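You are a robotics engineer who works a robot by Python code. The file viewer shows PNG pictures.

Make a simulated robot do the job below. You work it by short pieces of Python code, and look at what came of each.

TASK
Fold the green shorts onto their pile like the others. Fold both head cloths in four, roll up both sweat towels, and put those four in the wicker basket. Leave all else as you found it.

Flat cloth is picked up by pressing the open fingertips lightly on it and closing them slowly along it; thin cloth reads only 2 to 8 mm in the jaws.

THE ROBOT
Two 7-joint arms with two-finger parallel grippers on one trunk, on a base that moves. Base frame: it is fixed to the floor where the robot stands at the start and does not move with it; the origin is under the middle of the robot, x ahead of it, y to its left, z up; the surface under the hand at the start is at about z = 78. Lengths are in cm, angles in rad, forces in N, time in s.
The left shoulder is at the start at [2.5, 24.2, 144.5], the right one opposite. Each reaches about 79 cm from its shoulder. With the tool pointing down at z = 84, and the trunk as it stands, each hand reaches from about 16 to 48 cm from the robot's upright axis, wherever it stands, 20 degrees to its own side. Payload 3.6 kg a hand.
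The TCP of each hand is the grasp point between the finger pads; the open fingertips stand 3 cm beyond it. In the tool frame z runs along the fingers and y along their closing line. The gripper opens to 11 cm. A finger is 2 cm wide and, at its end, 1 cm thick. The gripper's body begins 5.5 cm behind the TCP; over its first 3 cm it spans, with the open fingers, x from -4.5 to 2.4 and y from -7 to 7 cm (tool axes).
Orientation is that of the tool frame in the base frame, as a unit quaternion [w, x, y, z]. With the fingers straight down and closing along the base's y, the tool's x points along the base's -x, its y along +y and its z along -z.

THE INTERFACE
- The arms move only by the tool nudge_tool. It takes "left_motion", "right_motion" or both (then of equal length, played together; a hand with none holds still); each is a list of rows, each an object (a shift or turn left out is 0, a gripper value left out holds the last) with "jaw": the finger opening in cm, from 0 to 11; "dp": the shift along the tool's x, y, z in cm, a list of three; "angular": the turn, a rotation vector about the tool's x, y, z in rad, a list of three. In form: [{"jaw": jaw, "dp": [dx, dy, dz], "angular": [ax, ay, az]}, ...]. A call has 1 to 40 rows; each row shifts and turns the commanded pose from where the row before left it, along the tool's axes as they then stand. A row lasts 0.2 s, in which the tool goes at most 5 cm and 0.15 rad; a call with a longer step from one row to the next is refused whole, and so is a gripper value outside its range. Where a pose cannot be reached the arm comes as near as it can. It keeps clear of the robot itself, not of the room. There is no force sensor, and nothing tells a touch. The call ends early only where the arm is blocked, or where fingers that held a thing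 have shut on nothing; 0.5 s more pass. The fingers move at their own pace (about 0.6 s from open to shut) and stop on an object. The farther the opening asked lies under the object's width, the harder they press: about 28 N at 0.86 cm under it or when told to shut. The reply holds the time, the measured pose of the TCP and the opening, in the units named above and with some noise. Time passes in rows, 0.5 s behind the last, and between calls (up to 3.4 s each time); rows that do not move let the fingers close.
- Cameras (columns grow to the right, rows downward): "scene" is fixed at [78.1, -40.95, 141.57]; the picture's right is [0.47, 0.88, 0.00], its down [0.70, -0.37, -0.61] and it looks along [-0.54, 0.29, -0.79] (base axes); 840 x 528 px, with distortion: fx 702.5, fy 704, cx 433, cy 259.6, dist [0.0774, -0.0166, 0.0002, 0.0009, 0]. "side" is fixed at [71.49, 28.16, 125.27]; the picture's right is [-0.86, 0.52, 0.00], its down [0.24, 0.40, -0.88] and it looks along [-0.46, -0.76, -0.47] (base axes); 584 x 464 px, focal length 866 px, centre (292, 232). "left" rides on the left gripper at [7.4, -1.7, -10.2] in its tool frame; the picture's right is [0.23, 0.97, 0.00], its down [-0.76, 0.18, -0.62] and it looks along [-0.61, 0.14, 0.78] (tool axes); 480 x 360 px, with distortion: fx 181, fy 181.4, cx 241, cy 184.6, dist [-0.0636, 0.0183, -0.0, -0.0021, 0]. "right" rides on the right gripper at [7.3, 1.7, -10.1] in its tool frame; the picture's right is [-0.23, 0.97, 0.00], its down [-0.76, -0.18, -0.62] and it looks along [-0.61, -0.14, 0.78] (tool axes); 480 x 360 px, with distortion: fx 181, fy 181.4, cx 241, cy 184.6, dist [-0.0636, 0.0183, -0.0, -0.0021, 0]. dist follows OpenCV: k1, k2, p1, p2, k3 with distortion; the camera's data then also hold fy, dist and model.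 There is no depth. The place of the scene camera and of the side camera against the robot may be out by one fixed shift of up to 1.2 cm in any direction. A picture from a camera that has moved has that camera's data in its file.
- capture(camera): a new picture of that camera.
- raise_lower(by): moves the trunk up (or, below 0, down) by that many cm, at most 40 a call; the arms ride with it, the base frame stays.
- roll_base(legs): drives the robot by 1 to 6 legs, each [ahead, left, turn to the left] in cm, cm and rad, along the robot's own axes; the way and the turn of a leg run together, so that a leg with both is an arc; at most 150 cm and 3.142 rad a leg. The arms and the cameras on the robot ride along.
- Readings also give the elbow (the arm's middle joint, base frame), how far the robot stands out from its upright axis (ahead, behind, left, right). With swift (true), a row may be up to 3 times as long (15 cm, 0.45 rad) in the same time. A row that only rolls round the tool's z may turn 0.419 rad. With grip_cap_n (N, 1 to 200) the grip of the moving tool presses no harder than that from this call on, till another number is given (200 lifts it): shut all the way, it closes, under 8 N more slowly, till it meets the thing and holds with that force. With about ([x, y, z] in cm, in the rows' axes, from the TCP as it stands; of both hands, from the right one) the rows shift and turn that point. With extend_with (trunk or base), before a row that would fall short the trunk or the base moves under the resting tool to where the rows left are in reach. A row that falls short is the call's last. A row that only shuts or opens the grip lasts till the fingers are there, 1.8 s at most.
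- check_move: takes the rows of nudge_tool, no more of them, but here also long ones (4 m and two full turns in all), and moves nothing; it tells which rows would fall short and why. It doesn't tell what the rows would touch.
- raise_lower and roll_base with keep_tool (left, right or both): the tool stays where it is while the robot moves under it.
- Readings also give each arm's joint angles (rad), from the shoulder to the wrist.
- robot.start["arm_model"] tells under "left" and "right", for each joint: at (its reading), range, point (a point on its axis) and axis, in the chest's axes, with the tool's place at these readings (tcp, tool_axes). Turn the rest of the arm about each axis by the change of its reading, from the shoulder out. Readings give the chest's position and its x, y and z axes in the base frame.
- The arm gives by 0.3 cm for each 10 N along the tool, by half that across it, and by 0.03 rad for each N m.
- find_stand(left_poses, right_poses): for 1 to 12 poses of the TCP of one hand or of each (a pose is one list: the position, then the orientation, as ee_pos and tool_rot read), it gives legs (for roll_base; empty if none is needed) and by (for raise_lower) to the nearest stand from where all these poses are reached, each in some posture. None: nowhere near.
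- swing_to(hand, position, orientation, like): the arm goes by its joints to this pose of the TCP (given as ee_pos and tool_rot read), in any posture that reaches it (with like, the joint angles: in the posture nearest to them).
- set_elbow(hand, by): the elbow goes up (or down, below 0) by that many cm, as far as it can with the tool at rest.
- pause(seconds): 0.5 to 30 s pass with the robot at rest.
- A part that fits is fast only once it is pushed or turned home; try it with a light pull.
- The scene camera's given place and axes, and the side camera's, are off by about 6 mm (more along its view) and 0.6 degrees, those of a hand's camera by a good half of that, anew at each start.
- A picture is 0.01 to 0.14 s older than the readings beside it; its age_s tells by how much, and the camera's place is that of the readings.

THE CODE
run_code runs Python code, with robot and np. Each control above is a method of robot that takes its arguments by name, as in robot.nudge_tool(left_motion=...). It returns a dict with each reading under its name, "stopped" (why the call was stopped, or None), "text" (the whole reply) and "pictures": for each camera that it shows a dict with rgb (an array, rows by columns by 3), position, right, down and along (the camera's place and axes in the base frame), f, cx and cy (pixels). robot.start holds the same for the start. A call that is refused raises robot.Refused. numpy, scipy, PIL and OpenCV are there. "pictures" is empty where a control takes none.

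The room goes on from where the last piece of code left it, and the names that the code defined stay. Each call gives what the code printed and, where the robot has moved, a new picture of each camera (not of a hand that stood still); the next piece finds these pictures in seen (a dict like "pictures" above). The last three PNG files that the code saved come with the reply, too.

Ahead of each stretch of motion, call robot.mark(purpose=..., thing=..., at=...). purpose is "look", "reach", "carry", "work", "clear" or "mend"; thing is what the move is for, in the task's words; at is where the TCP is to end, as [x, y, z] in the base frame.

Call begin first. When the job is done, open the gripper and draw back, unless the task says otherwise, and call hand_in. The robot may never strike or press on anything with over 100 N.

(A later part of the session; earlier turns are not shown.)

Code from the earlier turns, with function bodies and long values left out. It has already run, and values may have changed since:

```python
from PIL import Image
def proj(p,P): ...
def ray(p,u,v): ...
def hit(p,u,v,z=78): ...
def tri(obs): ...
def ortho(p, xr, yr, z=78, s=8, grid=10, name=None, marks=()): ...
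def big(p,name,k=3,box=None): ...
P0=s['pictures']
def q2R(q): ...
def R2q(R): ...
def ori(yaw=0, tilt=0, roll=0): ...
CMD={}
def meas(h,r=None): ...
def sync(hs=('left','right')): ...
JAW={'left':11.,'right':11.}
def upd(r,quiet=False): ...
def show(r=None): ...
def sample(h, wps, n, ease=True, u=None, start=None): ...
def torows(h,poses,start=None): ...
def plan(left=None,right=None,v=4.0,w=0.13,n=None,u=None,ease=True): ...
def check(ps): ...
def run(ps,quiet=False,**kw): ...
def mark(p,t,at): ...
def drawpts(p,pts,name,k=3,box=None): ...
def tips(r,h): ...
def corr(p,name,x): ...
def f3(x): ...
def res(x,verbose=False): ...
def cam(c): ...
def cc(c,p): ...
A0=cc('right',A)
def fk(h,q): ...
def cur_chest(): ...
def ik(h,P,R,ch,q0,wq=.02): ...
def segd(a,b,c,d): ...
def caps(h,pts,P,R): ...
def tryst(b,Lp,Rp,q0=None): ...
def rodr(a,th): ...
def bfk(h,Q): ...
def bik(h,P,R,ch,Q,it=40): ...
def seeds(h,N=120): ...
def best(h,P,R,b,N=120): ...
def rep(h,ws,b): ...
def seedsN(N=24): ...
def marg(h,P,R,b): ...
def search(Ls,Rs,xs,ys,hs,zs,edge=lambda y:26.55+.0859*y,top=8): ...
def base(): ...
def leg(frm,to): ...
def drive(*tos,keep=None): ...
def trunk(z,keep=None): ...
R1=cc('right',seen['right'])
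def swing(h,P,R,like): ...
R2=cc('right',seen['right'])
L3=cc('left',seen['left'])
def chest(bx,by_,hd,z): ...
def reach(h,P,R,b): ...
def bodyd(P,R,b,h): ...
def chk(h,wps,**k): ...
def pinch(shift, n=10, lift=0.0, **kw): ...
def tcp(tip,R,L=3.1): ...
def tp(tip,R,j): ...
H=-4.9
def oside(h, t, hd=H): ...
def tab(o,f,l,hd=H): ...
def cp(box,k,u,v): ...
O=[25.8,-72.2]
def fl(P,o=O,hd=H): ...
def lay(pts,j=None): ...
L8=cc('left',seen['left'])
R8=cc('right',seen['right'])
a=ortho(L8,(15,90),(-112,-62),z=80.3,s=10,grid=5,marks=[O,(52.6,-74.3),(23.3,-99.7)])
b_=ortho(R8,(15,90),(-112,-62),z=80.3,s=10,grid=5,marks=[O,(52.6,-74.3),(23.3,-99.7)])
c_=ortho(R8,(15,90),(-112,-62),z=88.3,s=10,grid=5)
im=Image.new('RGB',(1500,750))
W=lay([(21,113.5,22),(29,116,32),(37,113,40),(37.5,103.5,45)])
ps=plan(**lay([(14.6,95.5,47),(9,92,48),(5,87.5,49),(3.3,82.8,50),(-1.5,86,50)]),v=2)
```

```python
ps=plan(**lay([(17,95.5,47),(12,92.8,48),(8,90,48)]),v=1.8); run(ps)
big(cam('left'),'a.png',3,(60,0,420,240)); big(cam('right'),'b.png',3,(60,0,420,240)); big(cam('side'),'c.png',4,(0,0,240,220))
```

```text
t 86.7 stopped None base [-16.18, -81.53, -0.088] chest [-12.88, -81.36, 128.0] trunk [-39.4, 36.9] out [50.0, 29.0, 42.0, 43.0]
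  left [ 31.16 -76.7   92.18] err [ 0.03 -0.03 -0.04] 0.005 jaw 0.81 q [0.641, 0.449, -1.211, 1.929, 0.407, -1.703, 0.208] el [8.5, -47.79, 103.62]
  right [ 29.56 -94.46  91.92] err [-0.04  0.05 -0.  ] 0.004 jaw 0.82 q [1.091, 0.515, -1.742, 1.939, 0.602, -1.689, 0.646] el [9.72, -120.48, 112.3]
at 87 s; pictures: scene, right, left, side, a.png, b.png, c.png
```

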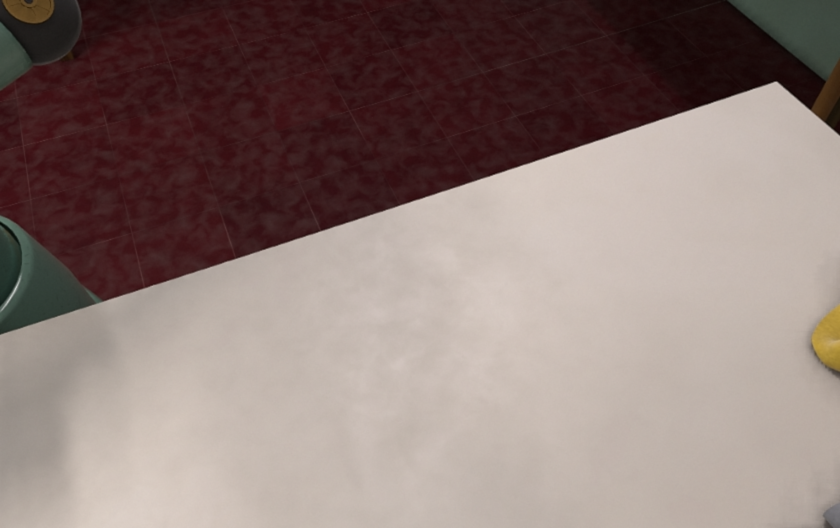

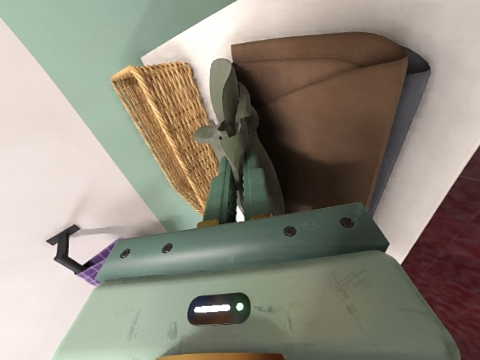

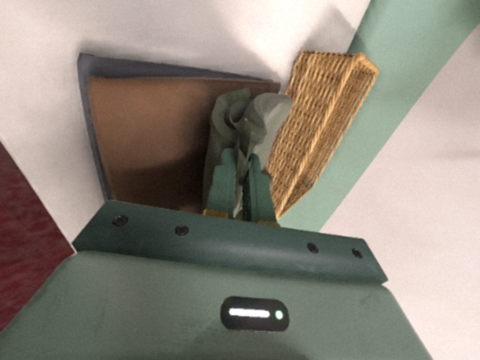

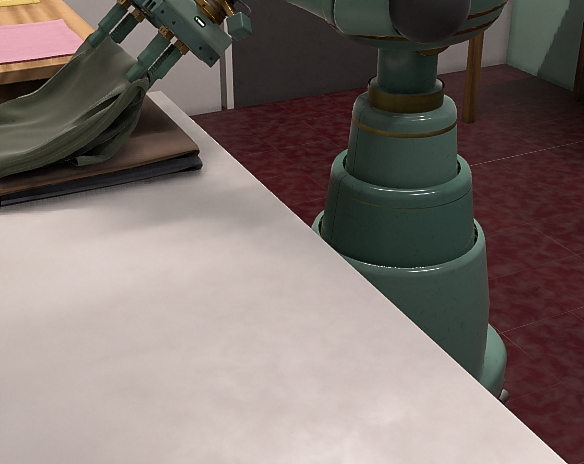

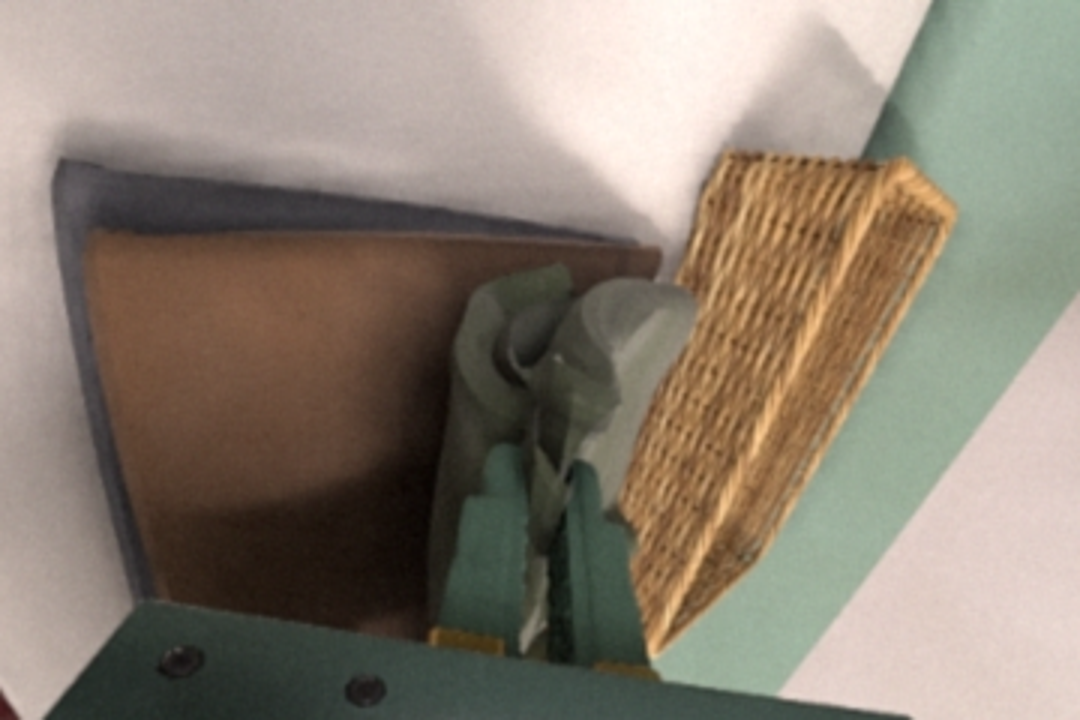

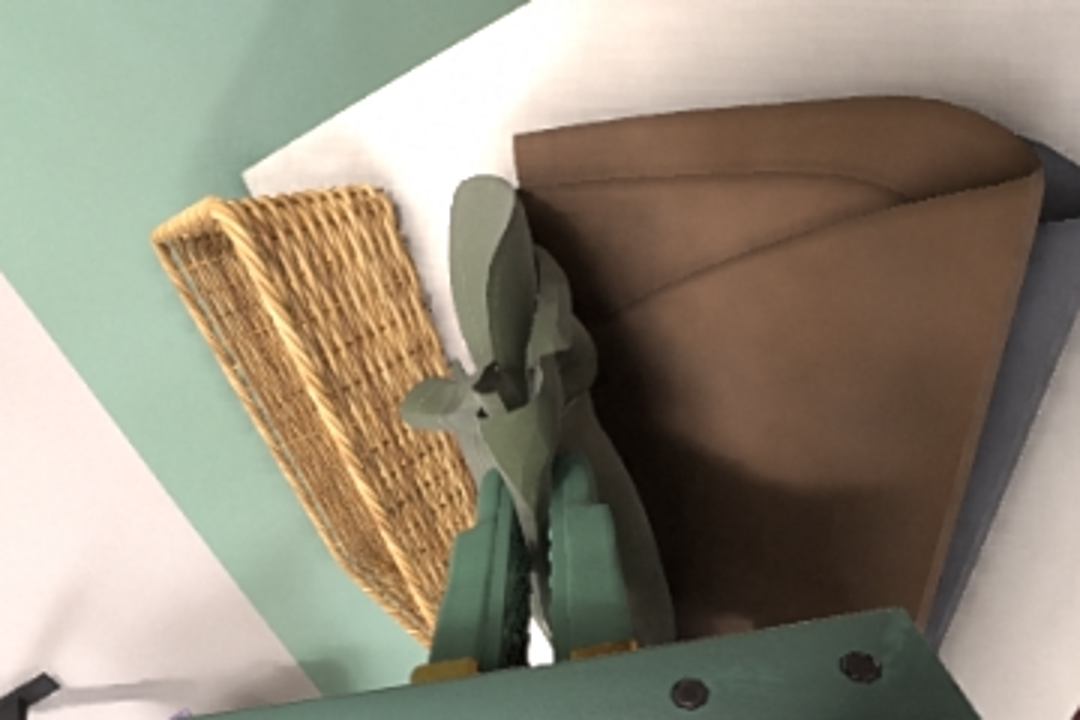

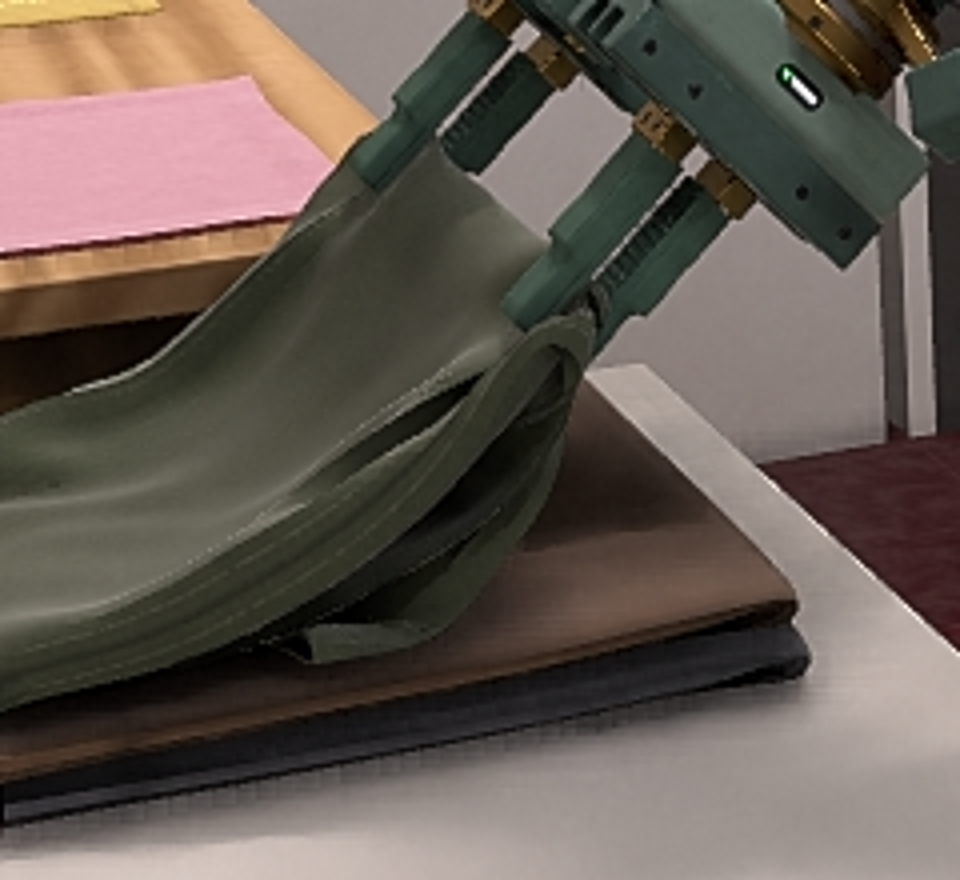

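```python
LL={'left':-3.0,'right':-20.9}
W=lay([(4.5,86.5,50),(2.6,83.0,52)])
mark('carry','green shorts',W['right'][-1][0])
ps=plan(**W,v=1.5); c=check(ps)
if 'every' in c['text']:
    run(ps)
    big(cam('left'),'a.png',3,(60,0,420,240)); big(cam('right'),'b.png',3,(60,0,420,240)); big(cam('side'),'c.png',4,(0,40,260,220))
```

```text
every row is in reach
t 89.7 stopped None base [-16.18, -81.53, -0.088] chest [-12.92, -81.36, 128.05] trunk [-39.4, 36.9] out [44.0, 29.0, 43.0, 42.0]
  left [ 25.72 -75.22  85.06] err [ 0.02 -0.02  0.  ] 0.005 jaw 0.81 q [0.485, 0.497, -1.349, 1.869, 0.052, -1.552, 0.36] el [4.12, -46.08, 101.79]
  right [ 24.14 -93.    84.74] err [-0.03  0.04 -0.02] 0.002 jaw 0.82 q [0.902, 0.452, -1.857, 1.845, 0.321, -1.717, 0.815] el [6.89, -118.5, 107.5]
at 90 s; pictures: scene, right, left, side, a.png, b.png, c.png
```

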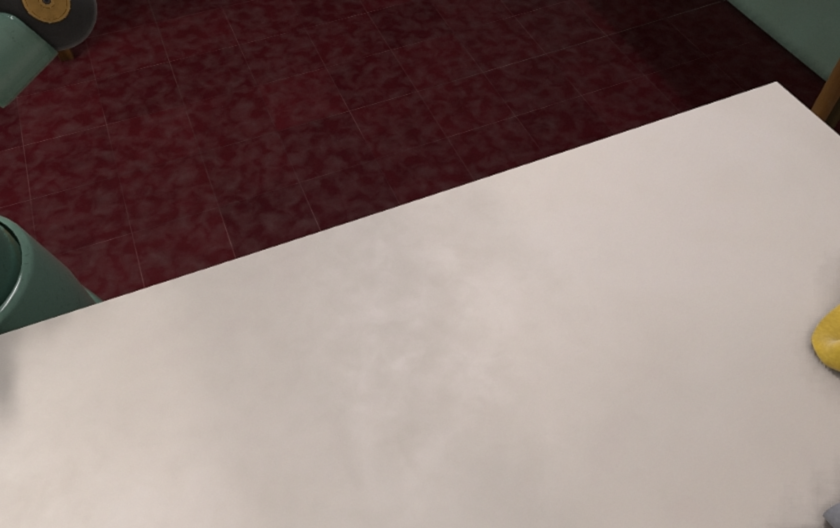

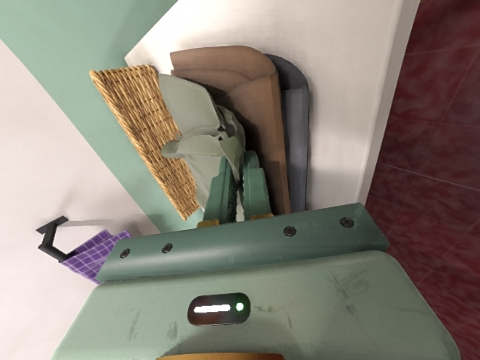

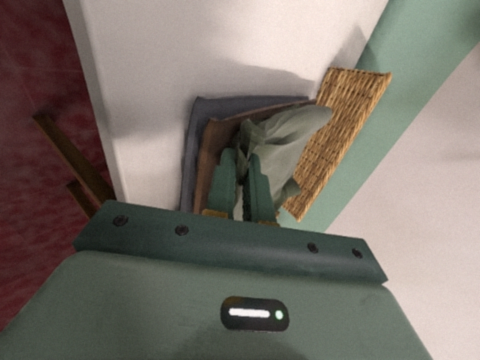

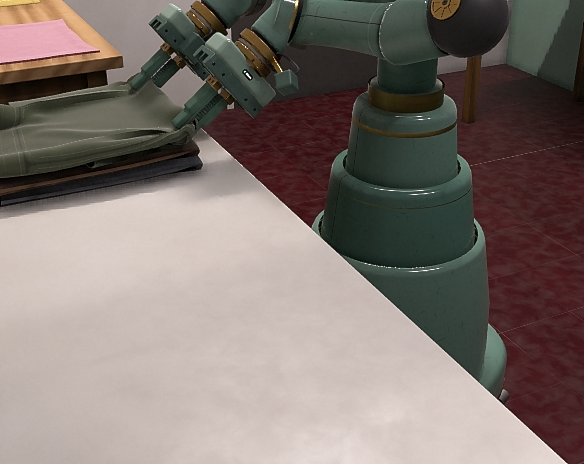

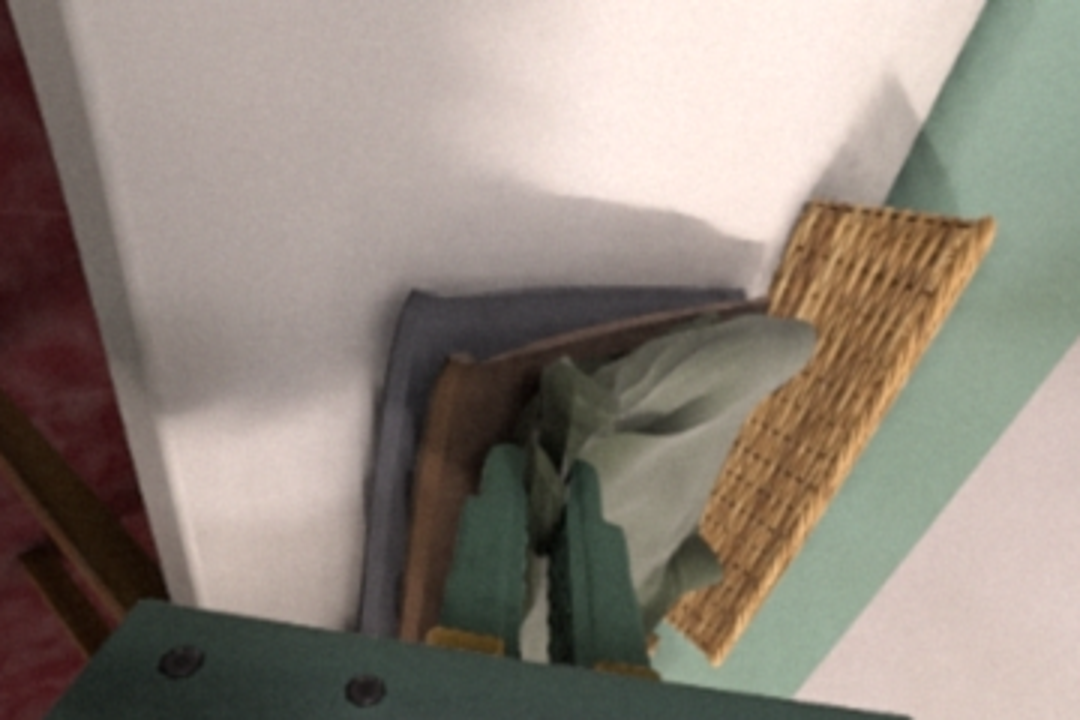

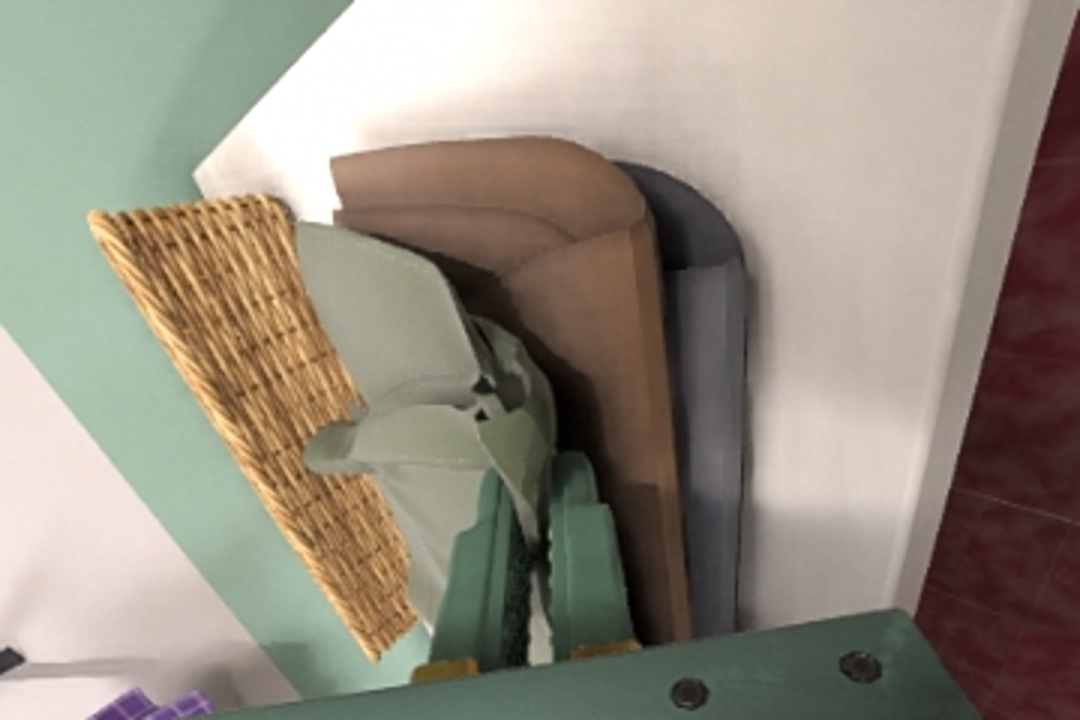

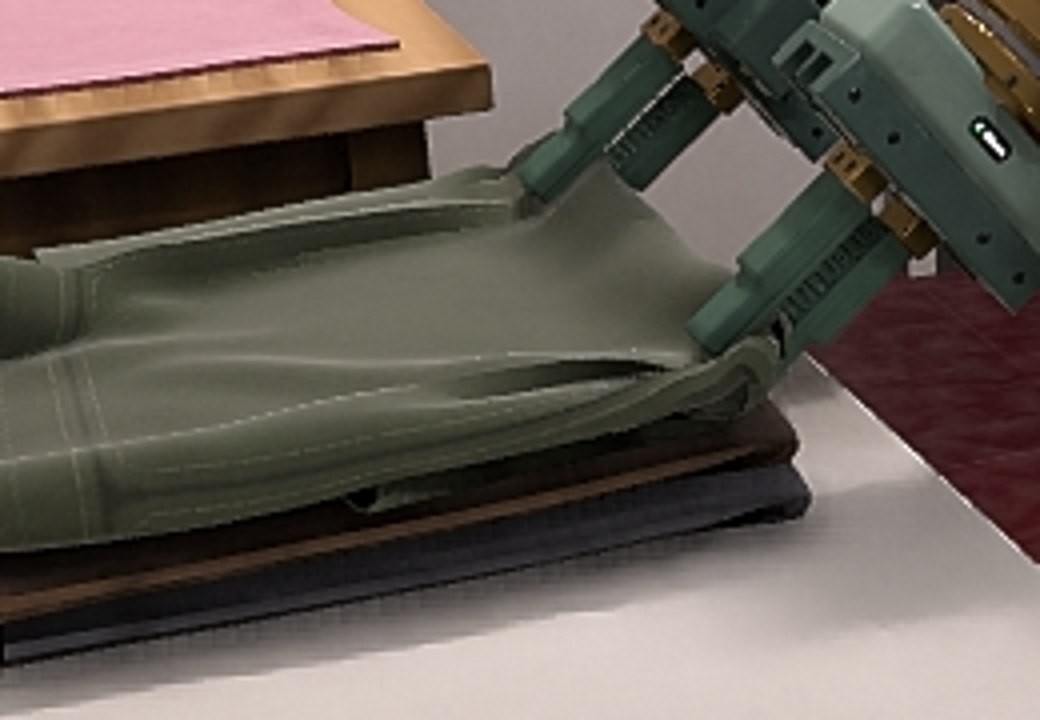

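```python
rows=[(2.1,82.6,52,0),(2.1,82.7,52,1.8),(2.0,82.9,52,2.8),(1.0,83.2,52,3.2),(-.8,83.8,52,3.2),(-2.5,85,50,3.2),(-3.5,87.5,46,3.5)]
ps={h:[(tcp(np.r_[tab(O,f,LL[h]),z+(.15 if h=='left' else -.15)],oside(h,t)),oside(h,t),j) for f,z,t,j in rows] for h in LL}
EL=(np.r_[tab(O,4,6),104],ori(-45,12),5); ER=(np.r_[tab(O,3,-26),104],ori(25,12),5)
for h,E in(('left',EL),('right',ER)):
    JAW[h]=3.5; ps[h]+=sample(h,[E],10,start=ps[h][-1][:2]); JAW[h]=0
mark('clear','green shorts',ER[0])
c=check(ps)
if 'every' in c['text']:
    run(ps)
    L9=cam('left'); R9=cam('right')
    a=ortho(L9,(15,65),(-112,-62),z=82,s=12,grid=5,marks=[O,(52.6,-74.3),(23.3,-99.7)]); b_=ortho(R9,(15,65),(-112,-62),z=82,s=12,grid=5,marks=[O,(52.6,-74.3),(23.3,-99.7)])
    im=Image.new('RGB',(1200,600)); im.paste(a,(0,0)); im.paste(b_,(600,0)); im.save('o1.png'); big(cam('side'),'c.png',4,(0,40,260,220))
```

```text
every row is in reach
Traceback (most recent call last):
  File "code43", line 10, in <module>
    run(ps)
    ~~~^^^^
  File "code4", line 66, in run
    r=robot.nudge_tool(**{h+'_motion':torows(h,x) for h,x in part.items()},**kw)
Refused: row 10 steps farther than a row can; nothing moved
at 90 s; pictures: scene, side
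```

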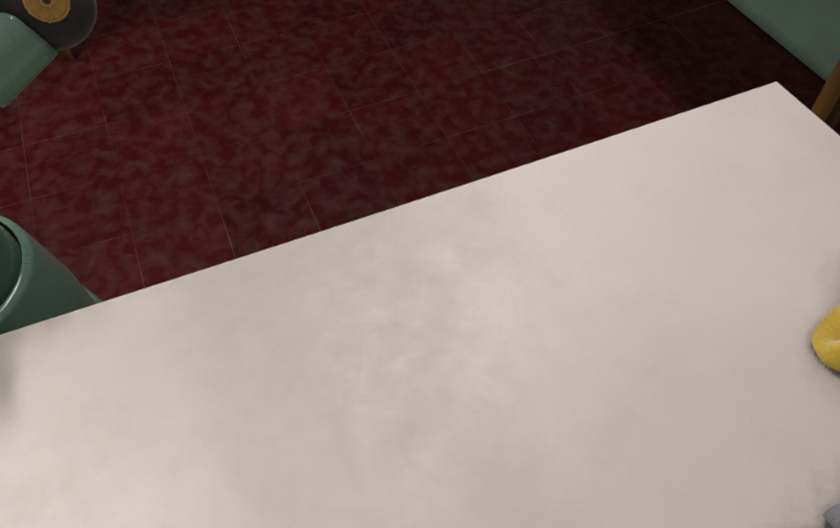

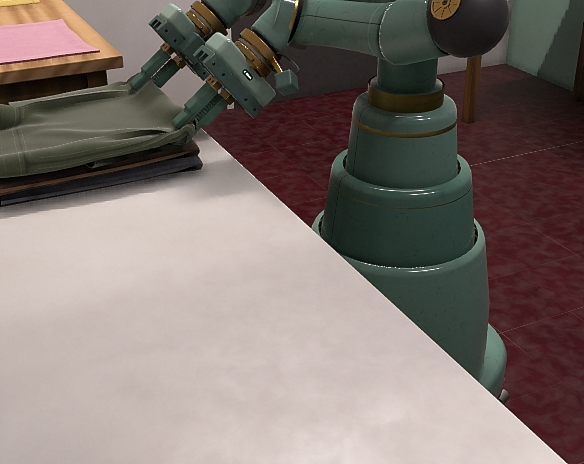

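```python
def ext(ps,**kw):
    sv=dict(CMD),dict(JAW)
    for h,x in ps.items(): CMD[h]=(np.array(x[-1][0]),x[-1][1]); JAW[h]=x[-1][2]
    try: p2=plan(**kw)
    finally: CMD.update(sv[0]); JAW.update(sv[1])
    n=len(next(iter(p2.values()))); n0=len(next(iter(ps.values())))
    out={}
    for h in set(ps)|set(p2):
        a=ps.get(h) or [(CMD[h][0],CMD[h][1],JAW[h])]*n0
        out[h]=a+(p2.get(h) or [a[-1]]*n)
    return out
def go(ps,**kw):
    c=check(ps)
    if 'every' not in c['text']: raise RuntimeError('not in reach')
    return run(ps,**kw)
ps={h:ps[h][:7] for h in ps}
ps=ext(ps,left=[EL],right=[ER],w=.14)
mark('clear','green shorts',ER[0])
go(ps)
L9=cam('left'); R9=cam('right')
def side2(ims,name):
    im=Image.new('RGB',(sum(i.width for i in ims),max(i.height for i in ims))); x=0
    for i in ims: im.paste(i,(x,0)); x+=i.width
    im.save(name)
mk=[O,(52.6,-74.3),(23.3,-99.7)]
side2([ortho(p,(15,65),(-112,-62),z=82,s=12,grid=5,marks=mk) for p in(L9,R9)],'o1.png'); big(cam('side'),'c.png',4,(0,40,260,220))
```

```text
every row is in reach
t 94.5 stopped None base [-16.18, -81.53, -0.088] chest [-12.92, -81.35, 127.99] trunk [-39.4, 36.9] out [49.0, 29.0, 47.0, 48.0]
  left [ 30.26 -66.54 103.98] err [-0.04  0.02 -0.02] 0.006 jaw 4.9 q [0.782, 0.574, -0.627, 2.012, 1.913, -2.482, 1.171] el [11.7, -43.69, 108.71]
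  right [ 26.57 -98.31 103.99] err [ 0.    0.05 -0.01] 0.004 jaw 5.01 q [1.052, 0.621, -1.03, 2.025, 1.819, -2.166, 1.405] el [8.5, -123.6, 114.1]
at 94 s; pictures: scene, right, left, side, o1.png, c.png
```

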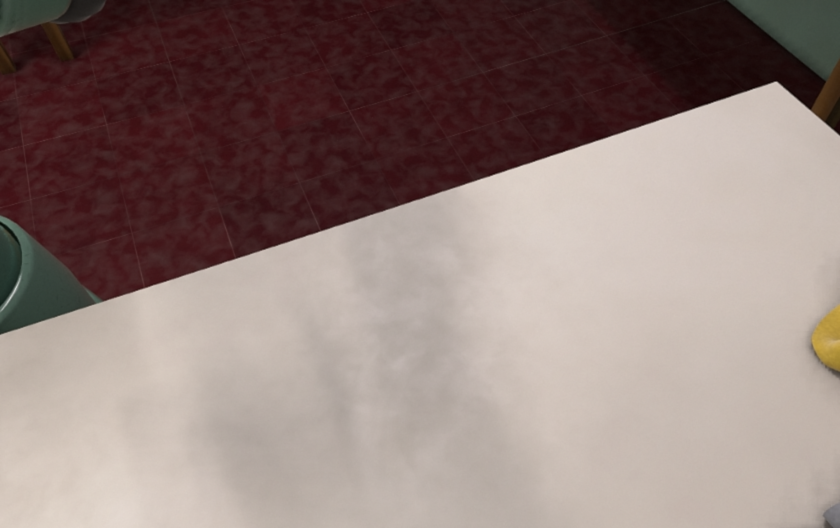

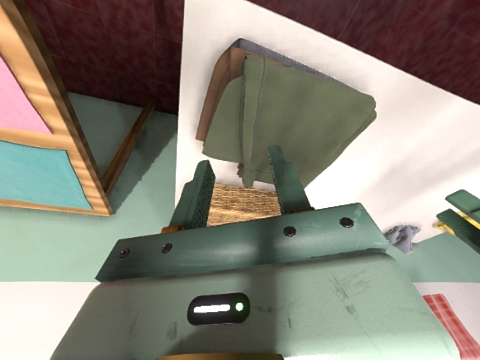

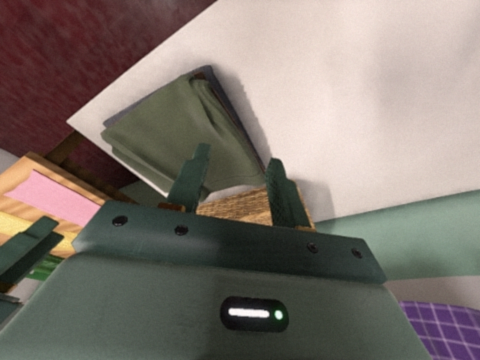

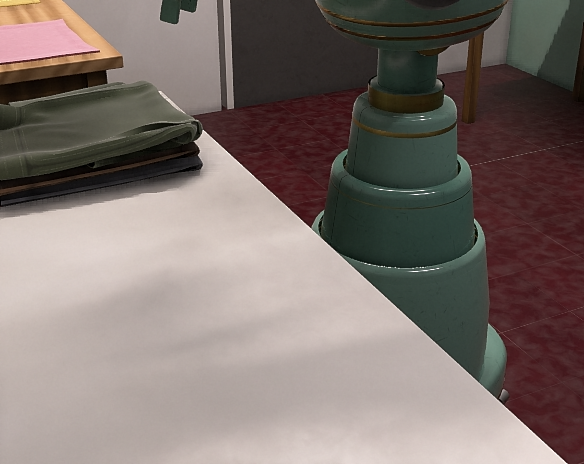

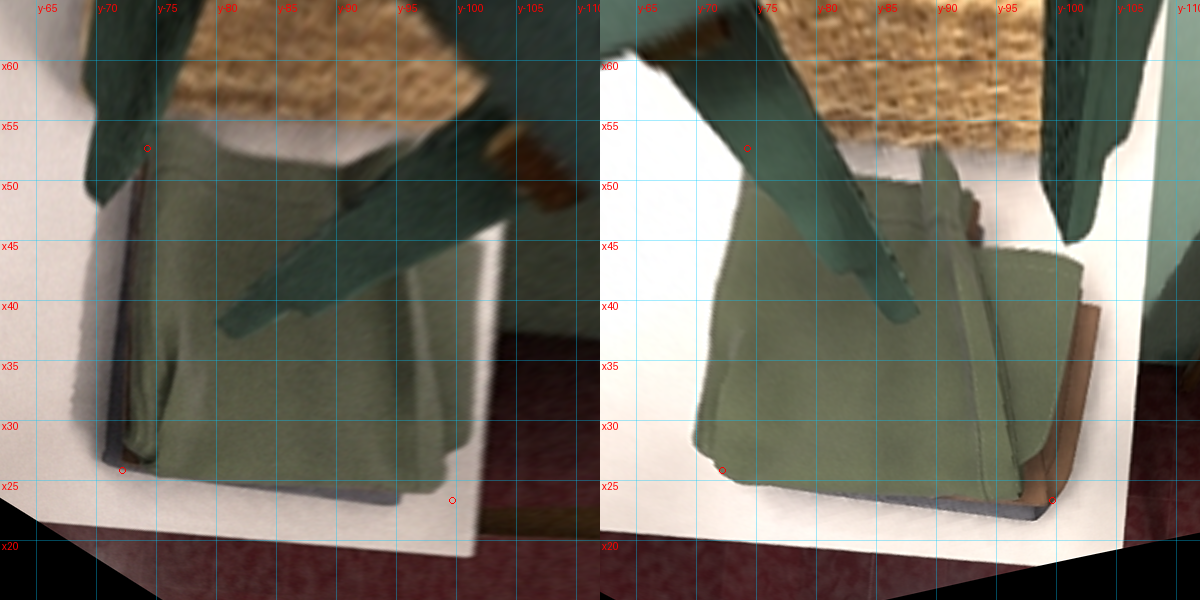

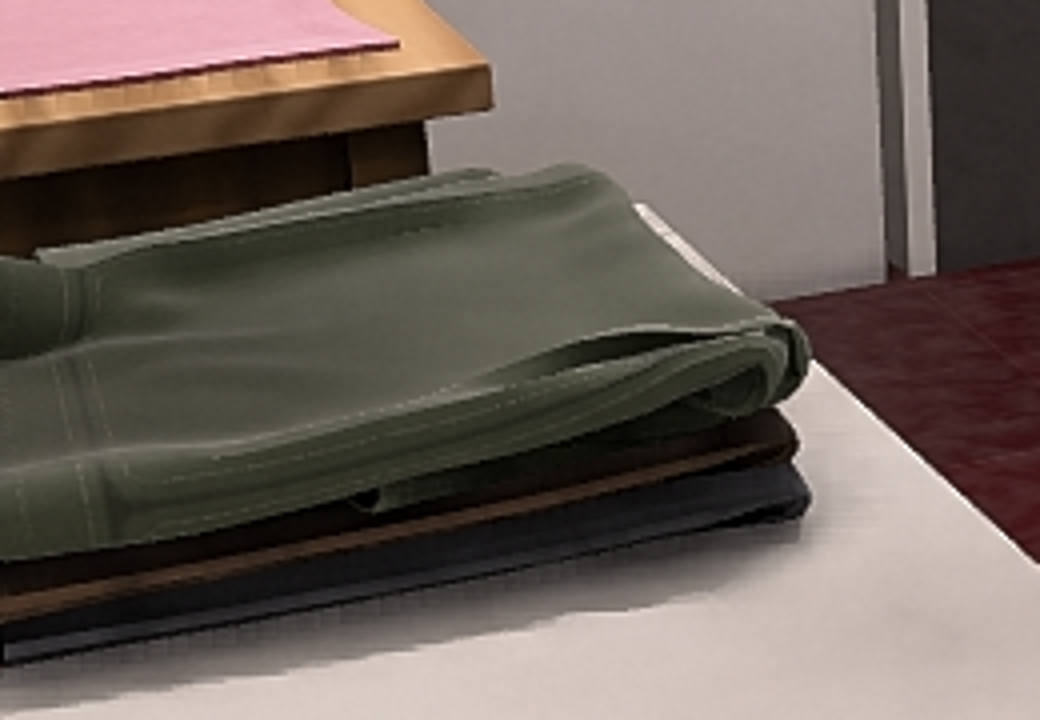

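```python
big(R9,'a.png',6,(185,30,385,200)); big(L9,'b.png',6,(90,55,290,215))
```

```text
at 94 s; pictures: a.png, b.png
```

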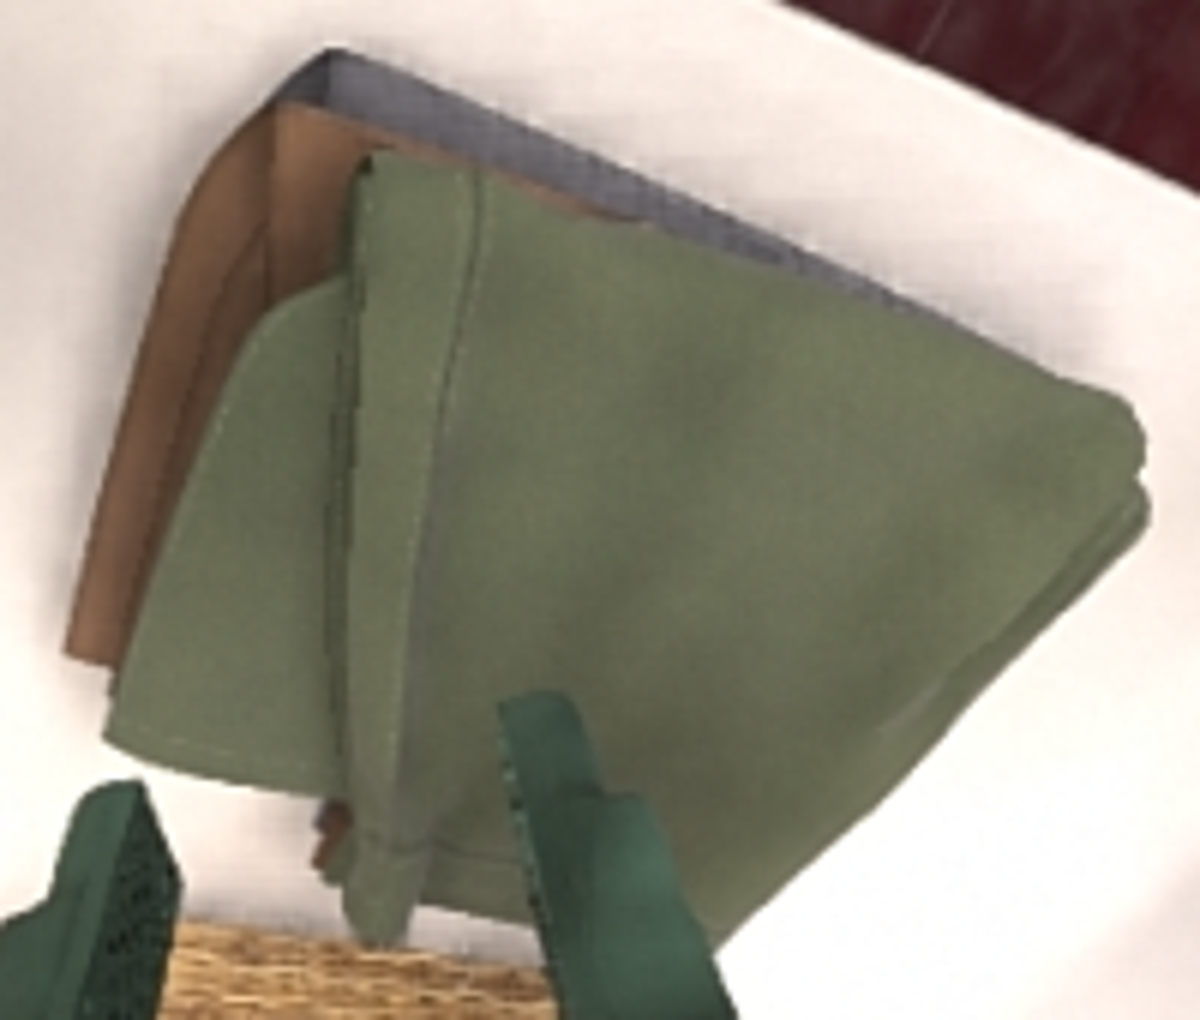

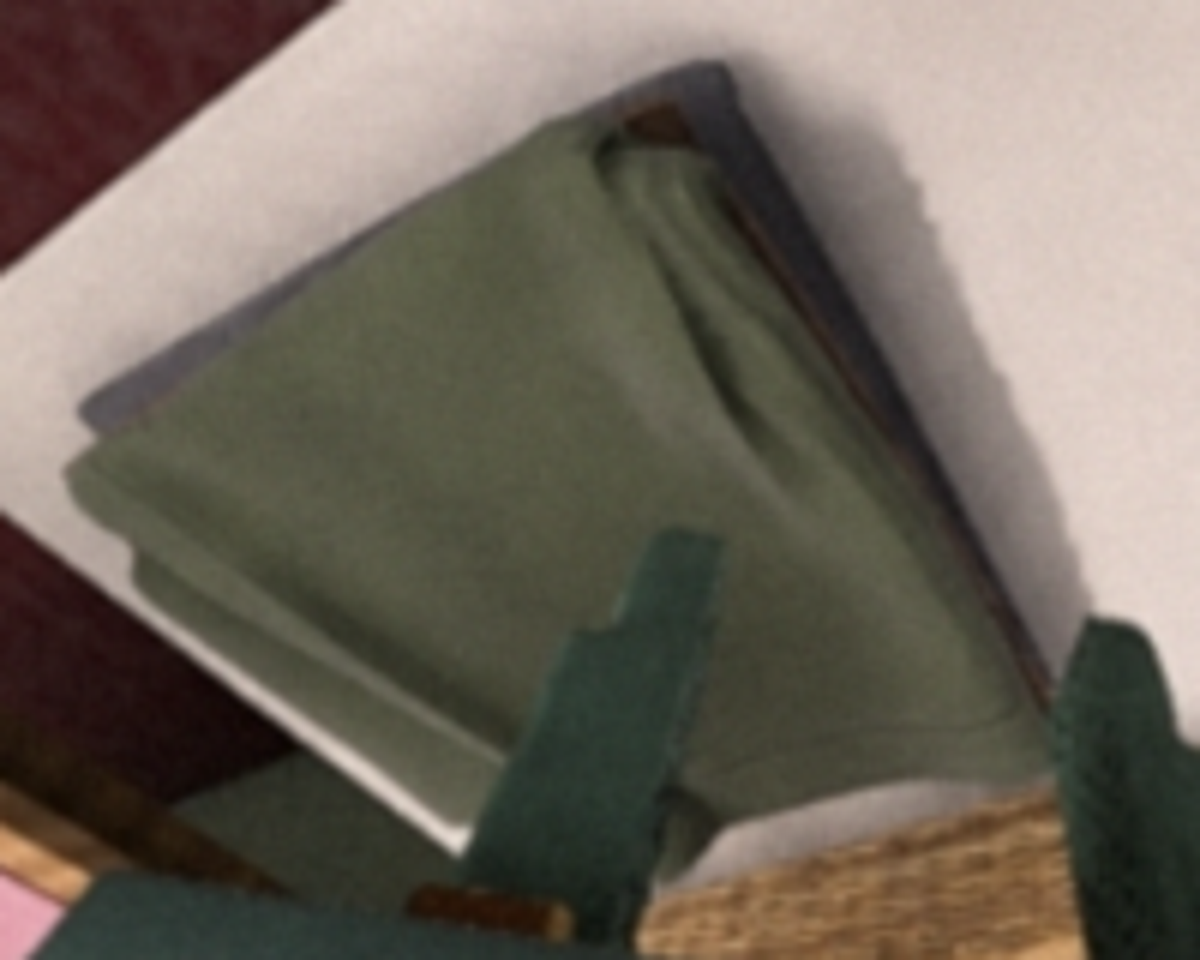

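```python
print(tri([(cc('side',P0['side']),f3(368),f3(170)),(A0,f3(428),f3(511)),(R1,358.5,138.5)]))
print(tri([(cc('side',P0['side']),f3(299),f3(153)),(A0,f3(457),f3(544)),(R1,367.5,146)]))
print(tri([(A0,f3(862),f3(566)),(R9,110,213)]))
side2([ortho(p,(0,100),(-250,-110),z=78,s=5,grid=10) for p in(A0,R1)],'o1.png')
ortho(R9,(0,100),(-180,-100),z=78,s=7,grid=10,name='o2.png')
```

```text
(array([  15.3868312 , -128.65924181,   76.83019075]), [np.float64(1.109827668985127), np.float64(0.45433607379534535), np.float64(0.6978037693903386)])
(array([  18.51413141, -133.79664631,   77.88843349]), [np.float64(0.28776052543652314), np.float64(0.18246134047887844), np.float64(0.4171354519699186)])
(array([  82.34315113, -134.83887602,   76.68849137]), [np.float64(0.5940207352398694), np.float64(0.5940207352398299)])
at 94 s; pictures: o1.png, o2.png
```

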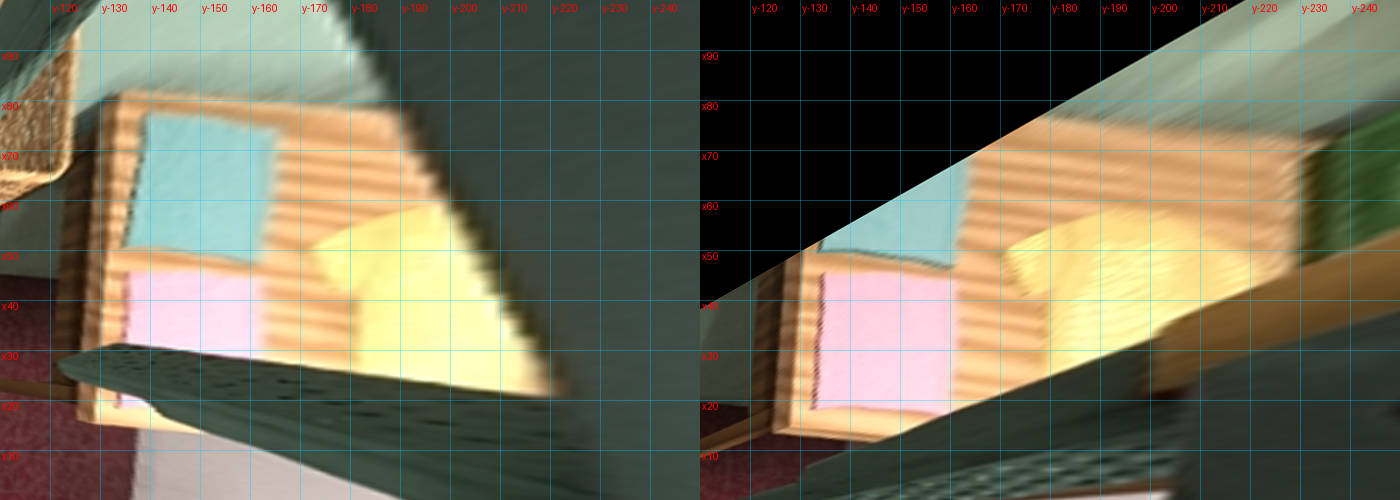

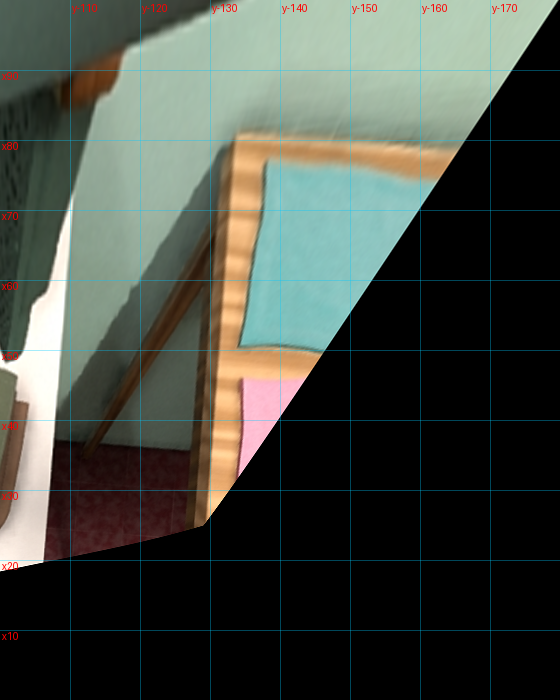

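```python
mark('reach','pink head cloth',[43,-157,100])
drive((-14,-145.5,-3))
L10=cam('left'); R10=cam('right')
side2([ortho(p,(5,90),(-195,-120),z=77.2,s=9,grid=5) for p in(L10,R10)],'o1.png')
```

```text
t 98.4 stopped None base [-13.0, -144.25, -0.044] chest [-10.44, -144.48, 128.0] trunk [-39.3, 37.0] out [49.0, 28.0, 47.0, 48.0]
  left [  32.1  -127.89  103.97] err [0. 0. 0.] 0.0 jaw 4.9 q [0.782, 0.574, -0.627, 2.012, 1.913, -2.482, 1.171] el [12.7, -105.89, 108.68]
  right [  29.71 -159.81  103.98] err [0. 0. 0.] 0.0 jaw 5.01 q [1.052, 0.621, -1.03, 2.025, 1.817, -2.166, 1.405] el [12.8, -185.89, 114.09]
at 98 s; pictures: scene, right, left, side, o1.png
```

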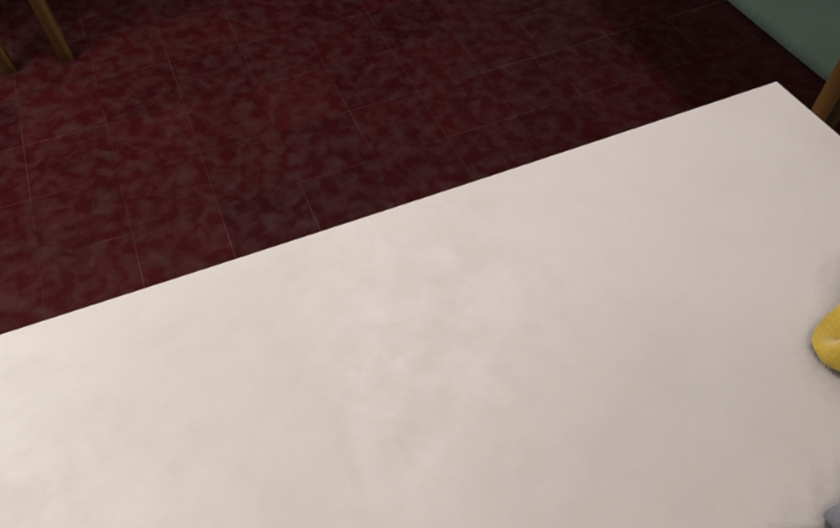

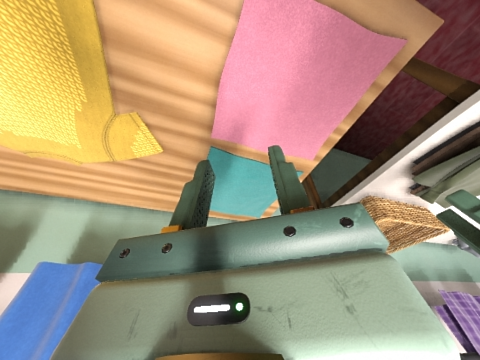

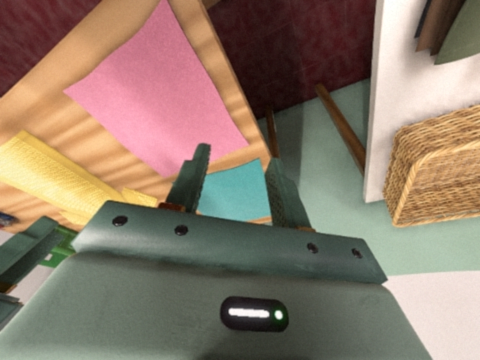

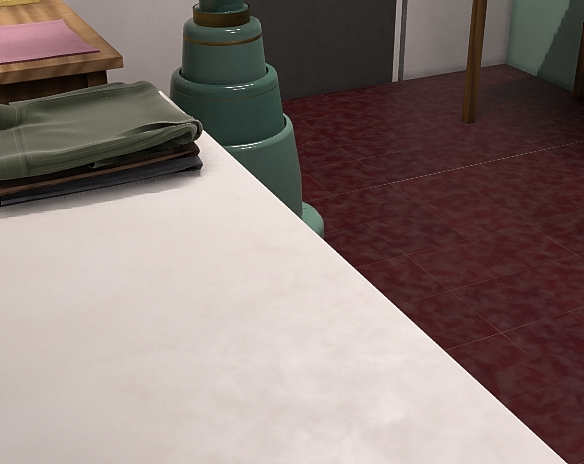

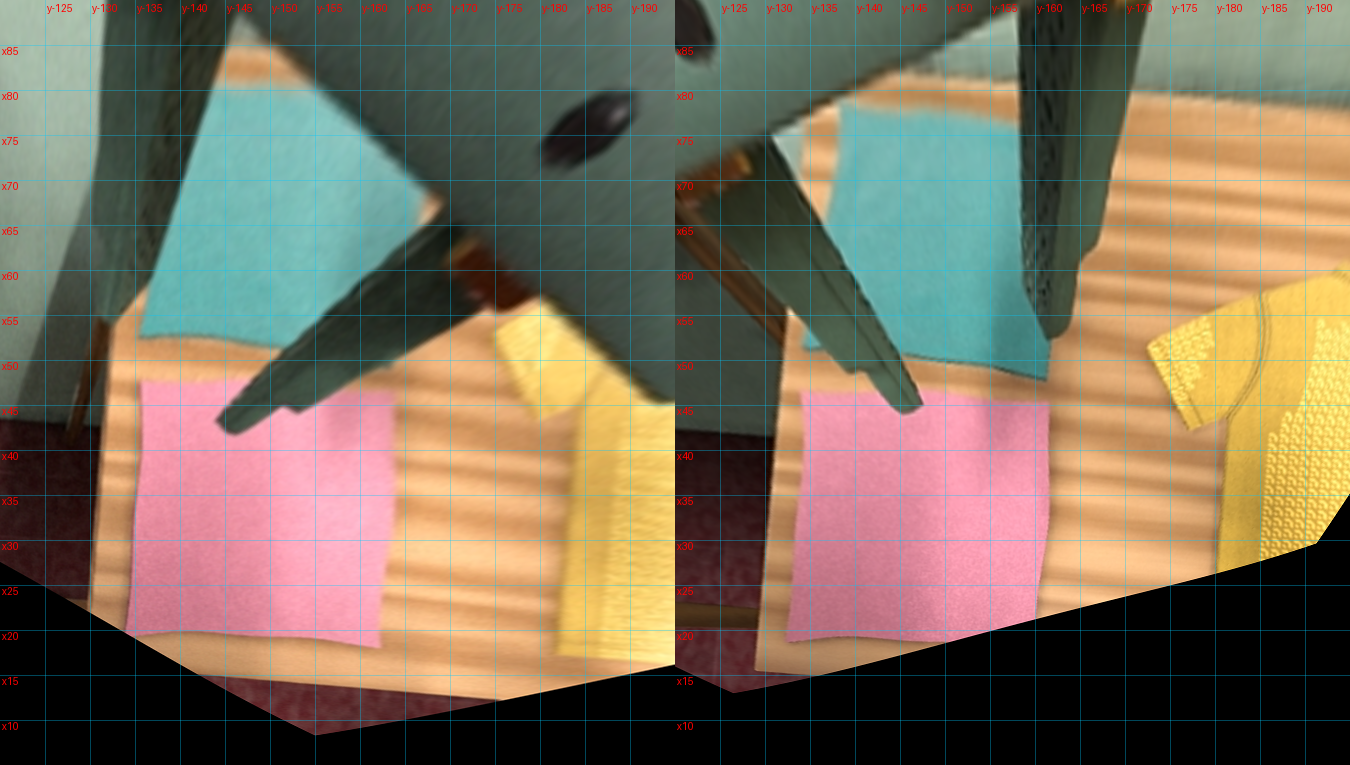

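```python
def avg(c,n=8):
    ps_=[cam(c) for _ in range(n)]; q=dict(ps_[0]); q['rgb']=np.mean([p['rgb'].astype(float) for p in ps_],0).round().astype(np.uint8); return q
Ra=avg('right'); Sa=avg('scene'); Da=avg('side')
big(Ra,'a.png',4,(170,0,450,230))
def crop(p,box,k): 
    im=Image.fromarray(p['rgb']).crop(box); return im.resize((int(im.width*k),int(im.height*k)),Image.BICUBIC)
side2([crop(Sa,(790,290,840,390),8),crop(Da,(0,0,130,90),7)],'b.png')
side2([crop(L3,(290,115,440,245),5),crop(R2,(330,115,420,200),7)],'c.png')
```

```text
at 98 s; pictures: a.png, b.png, c.png
```

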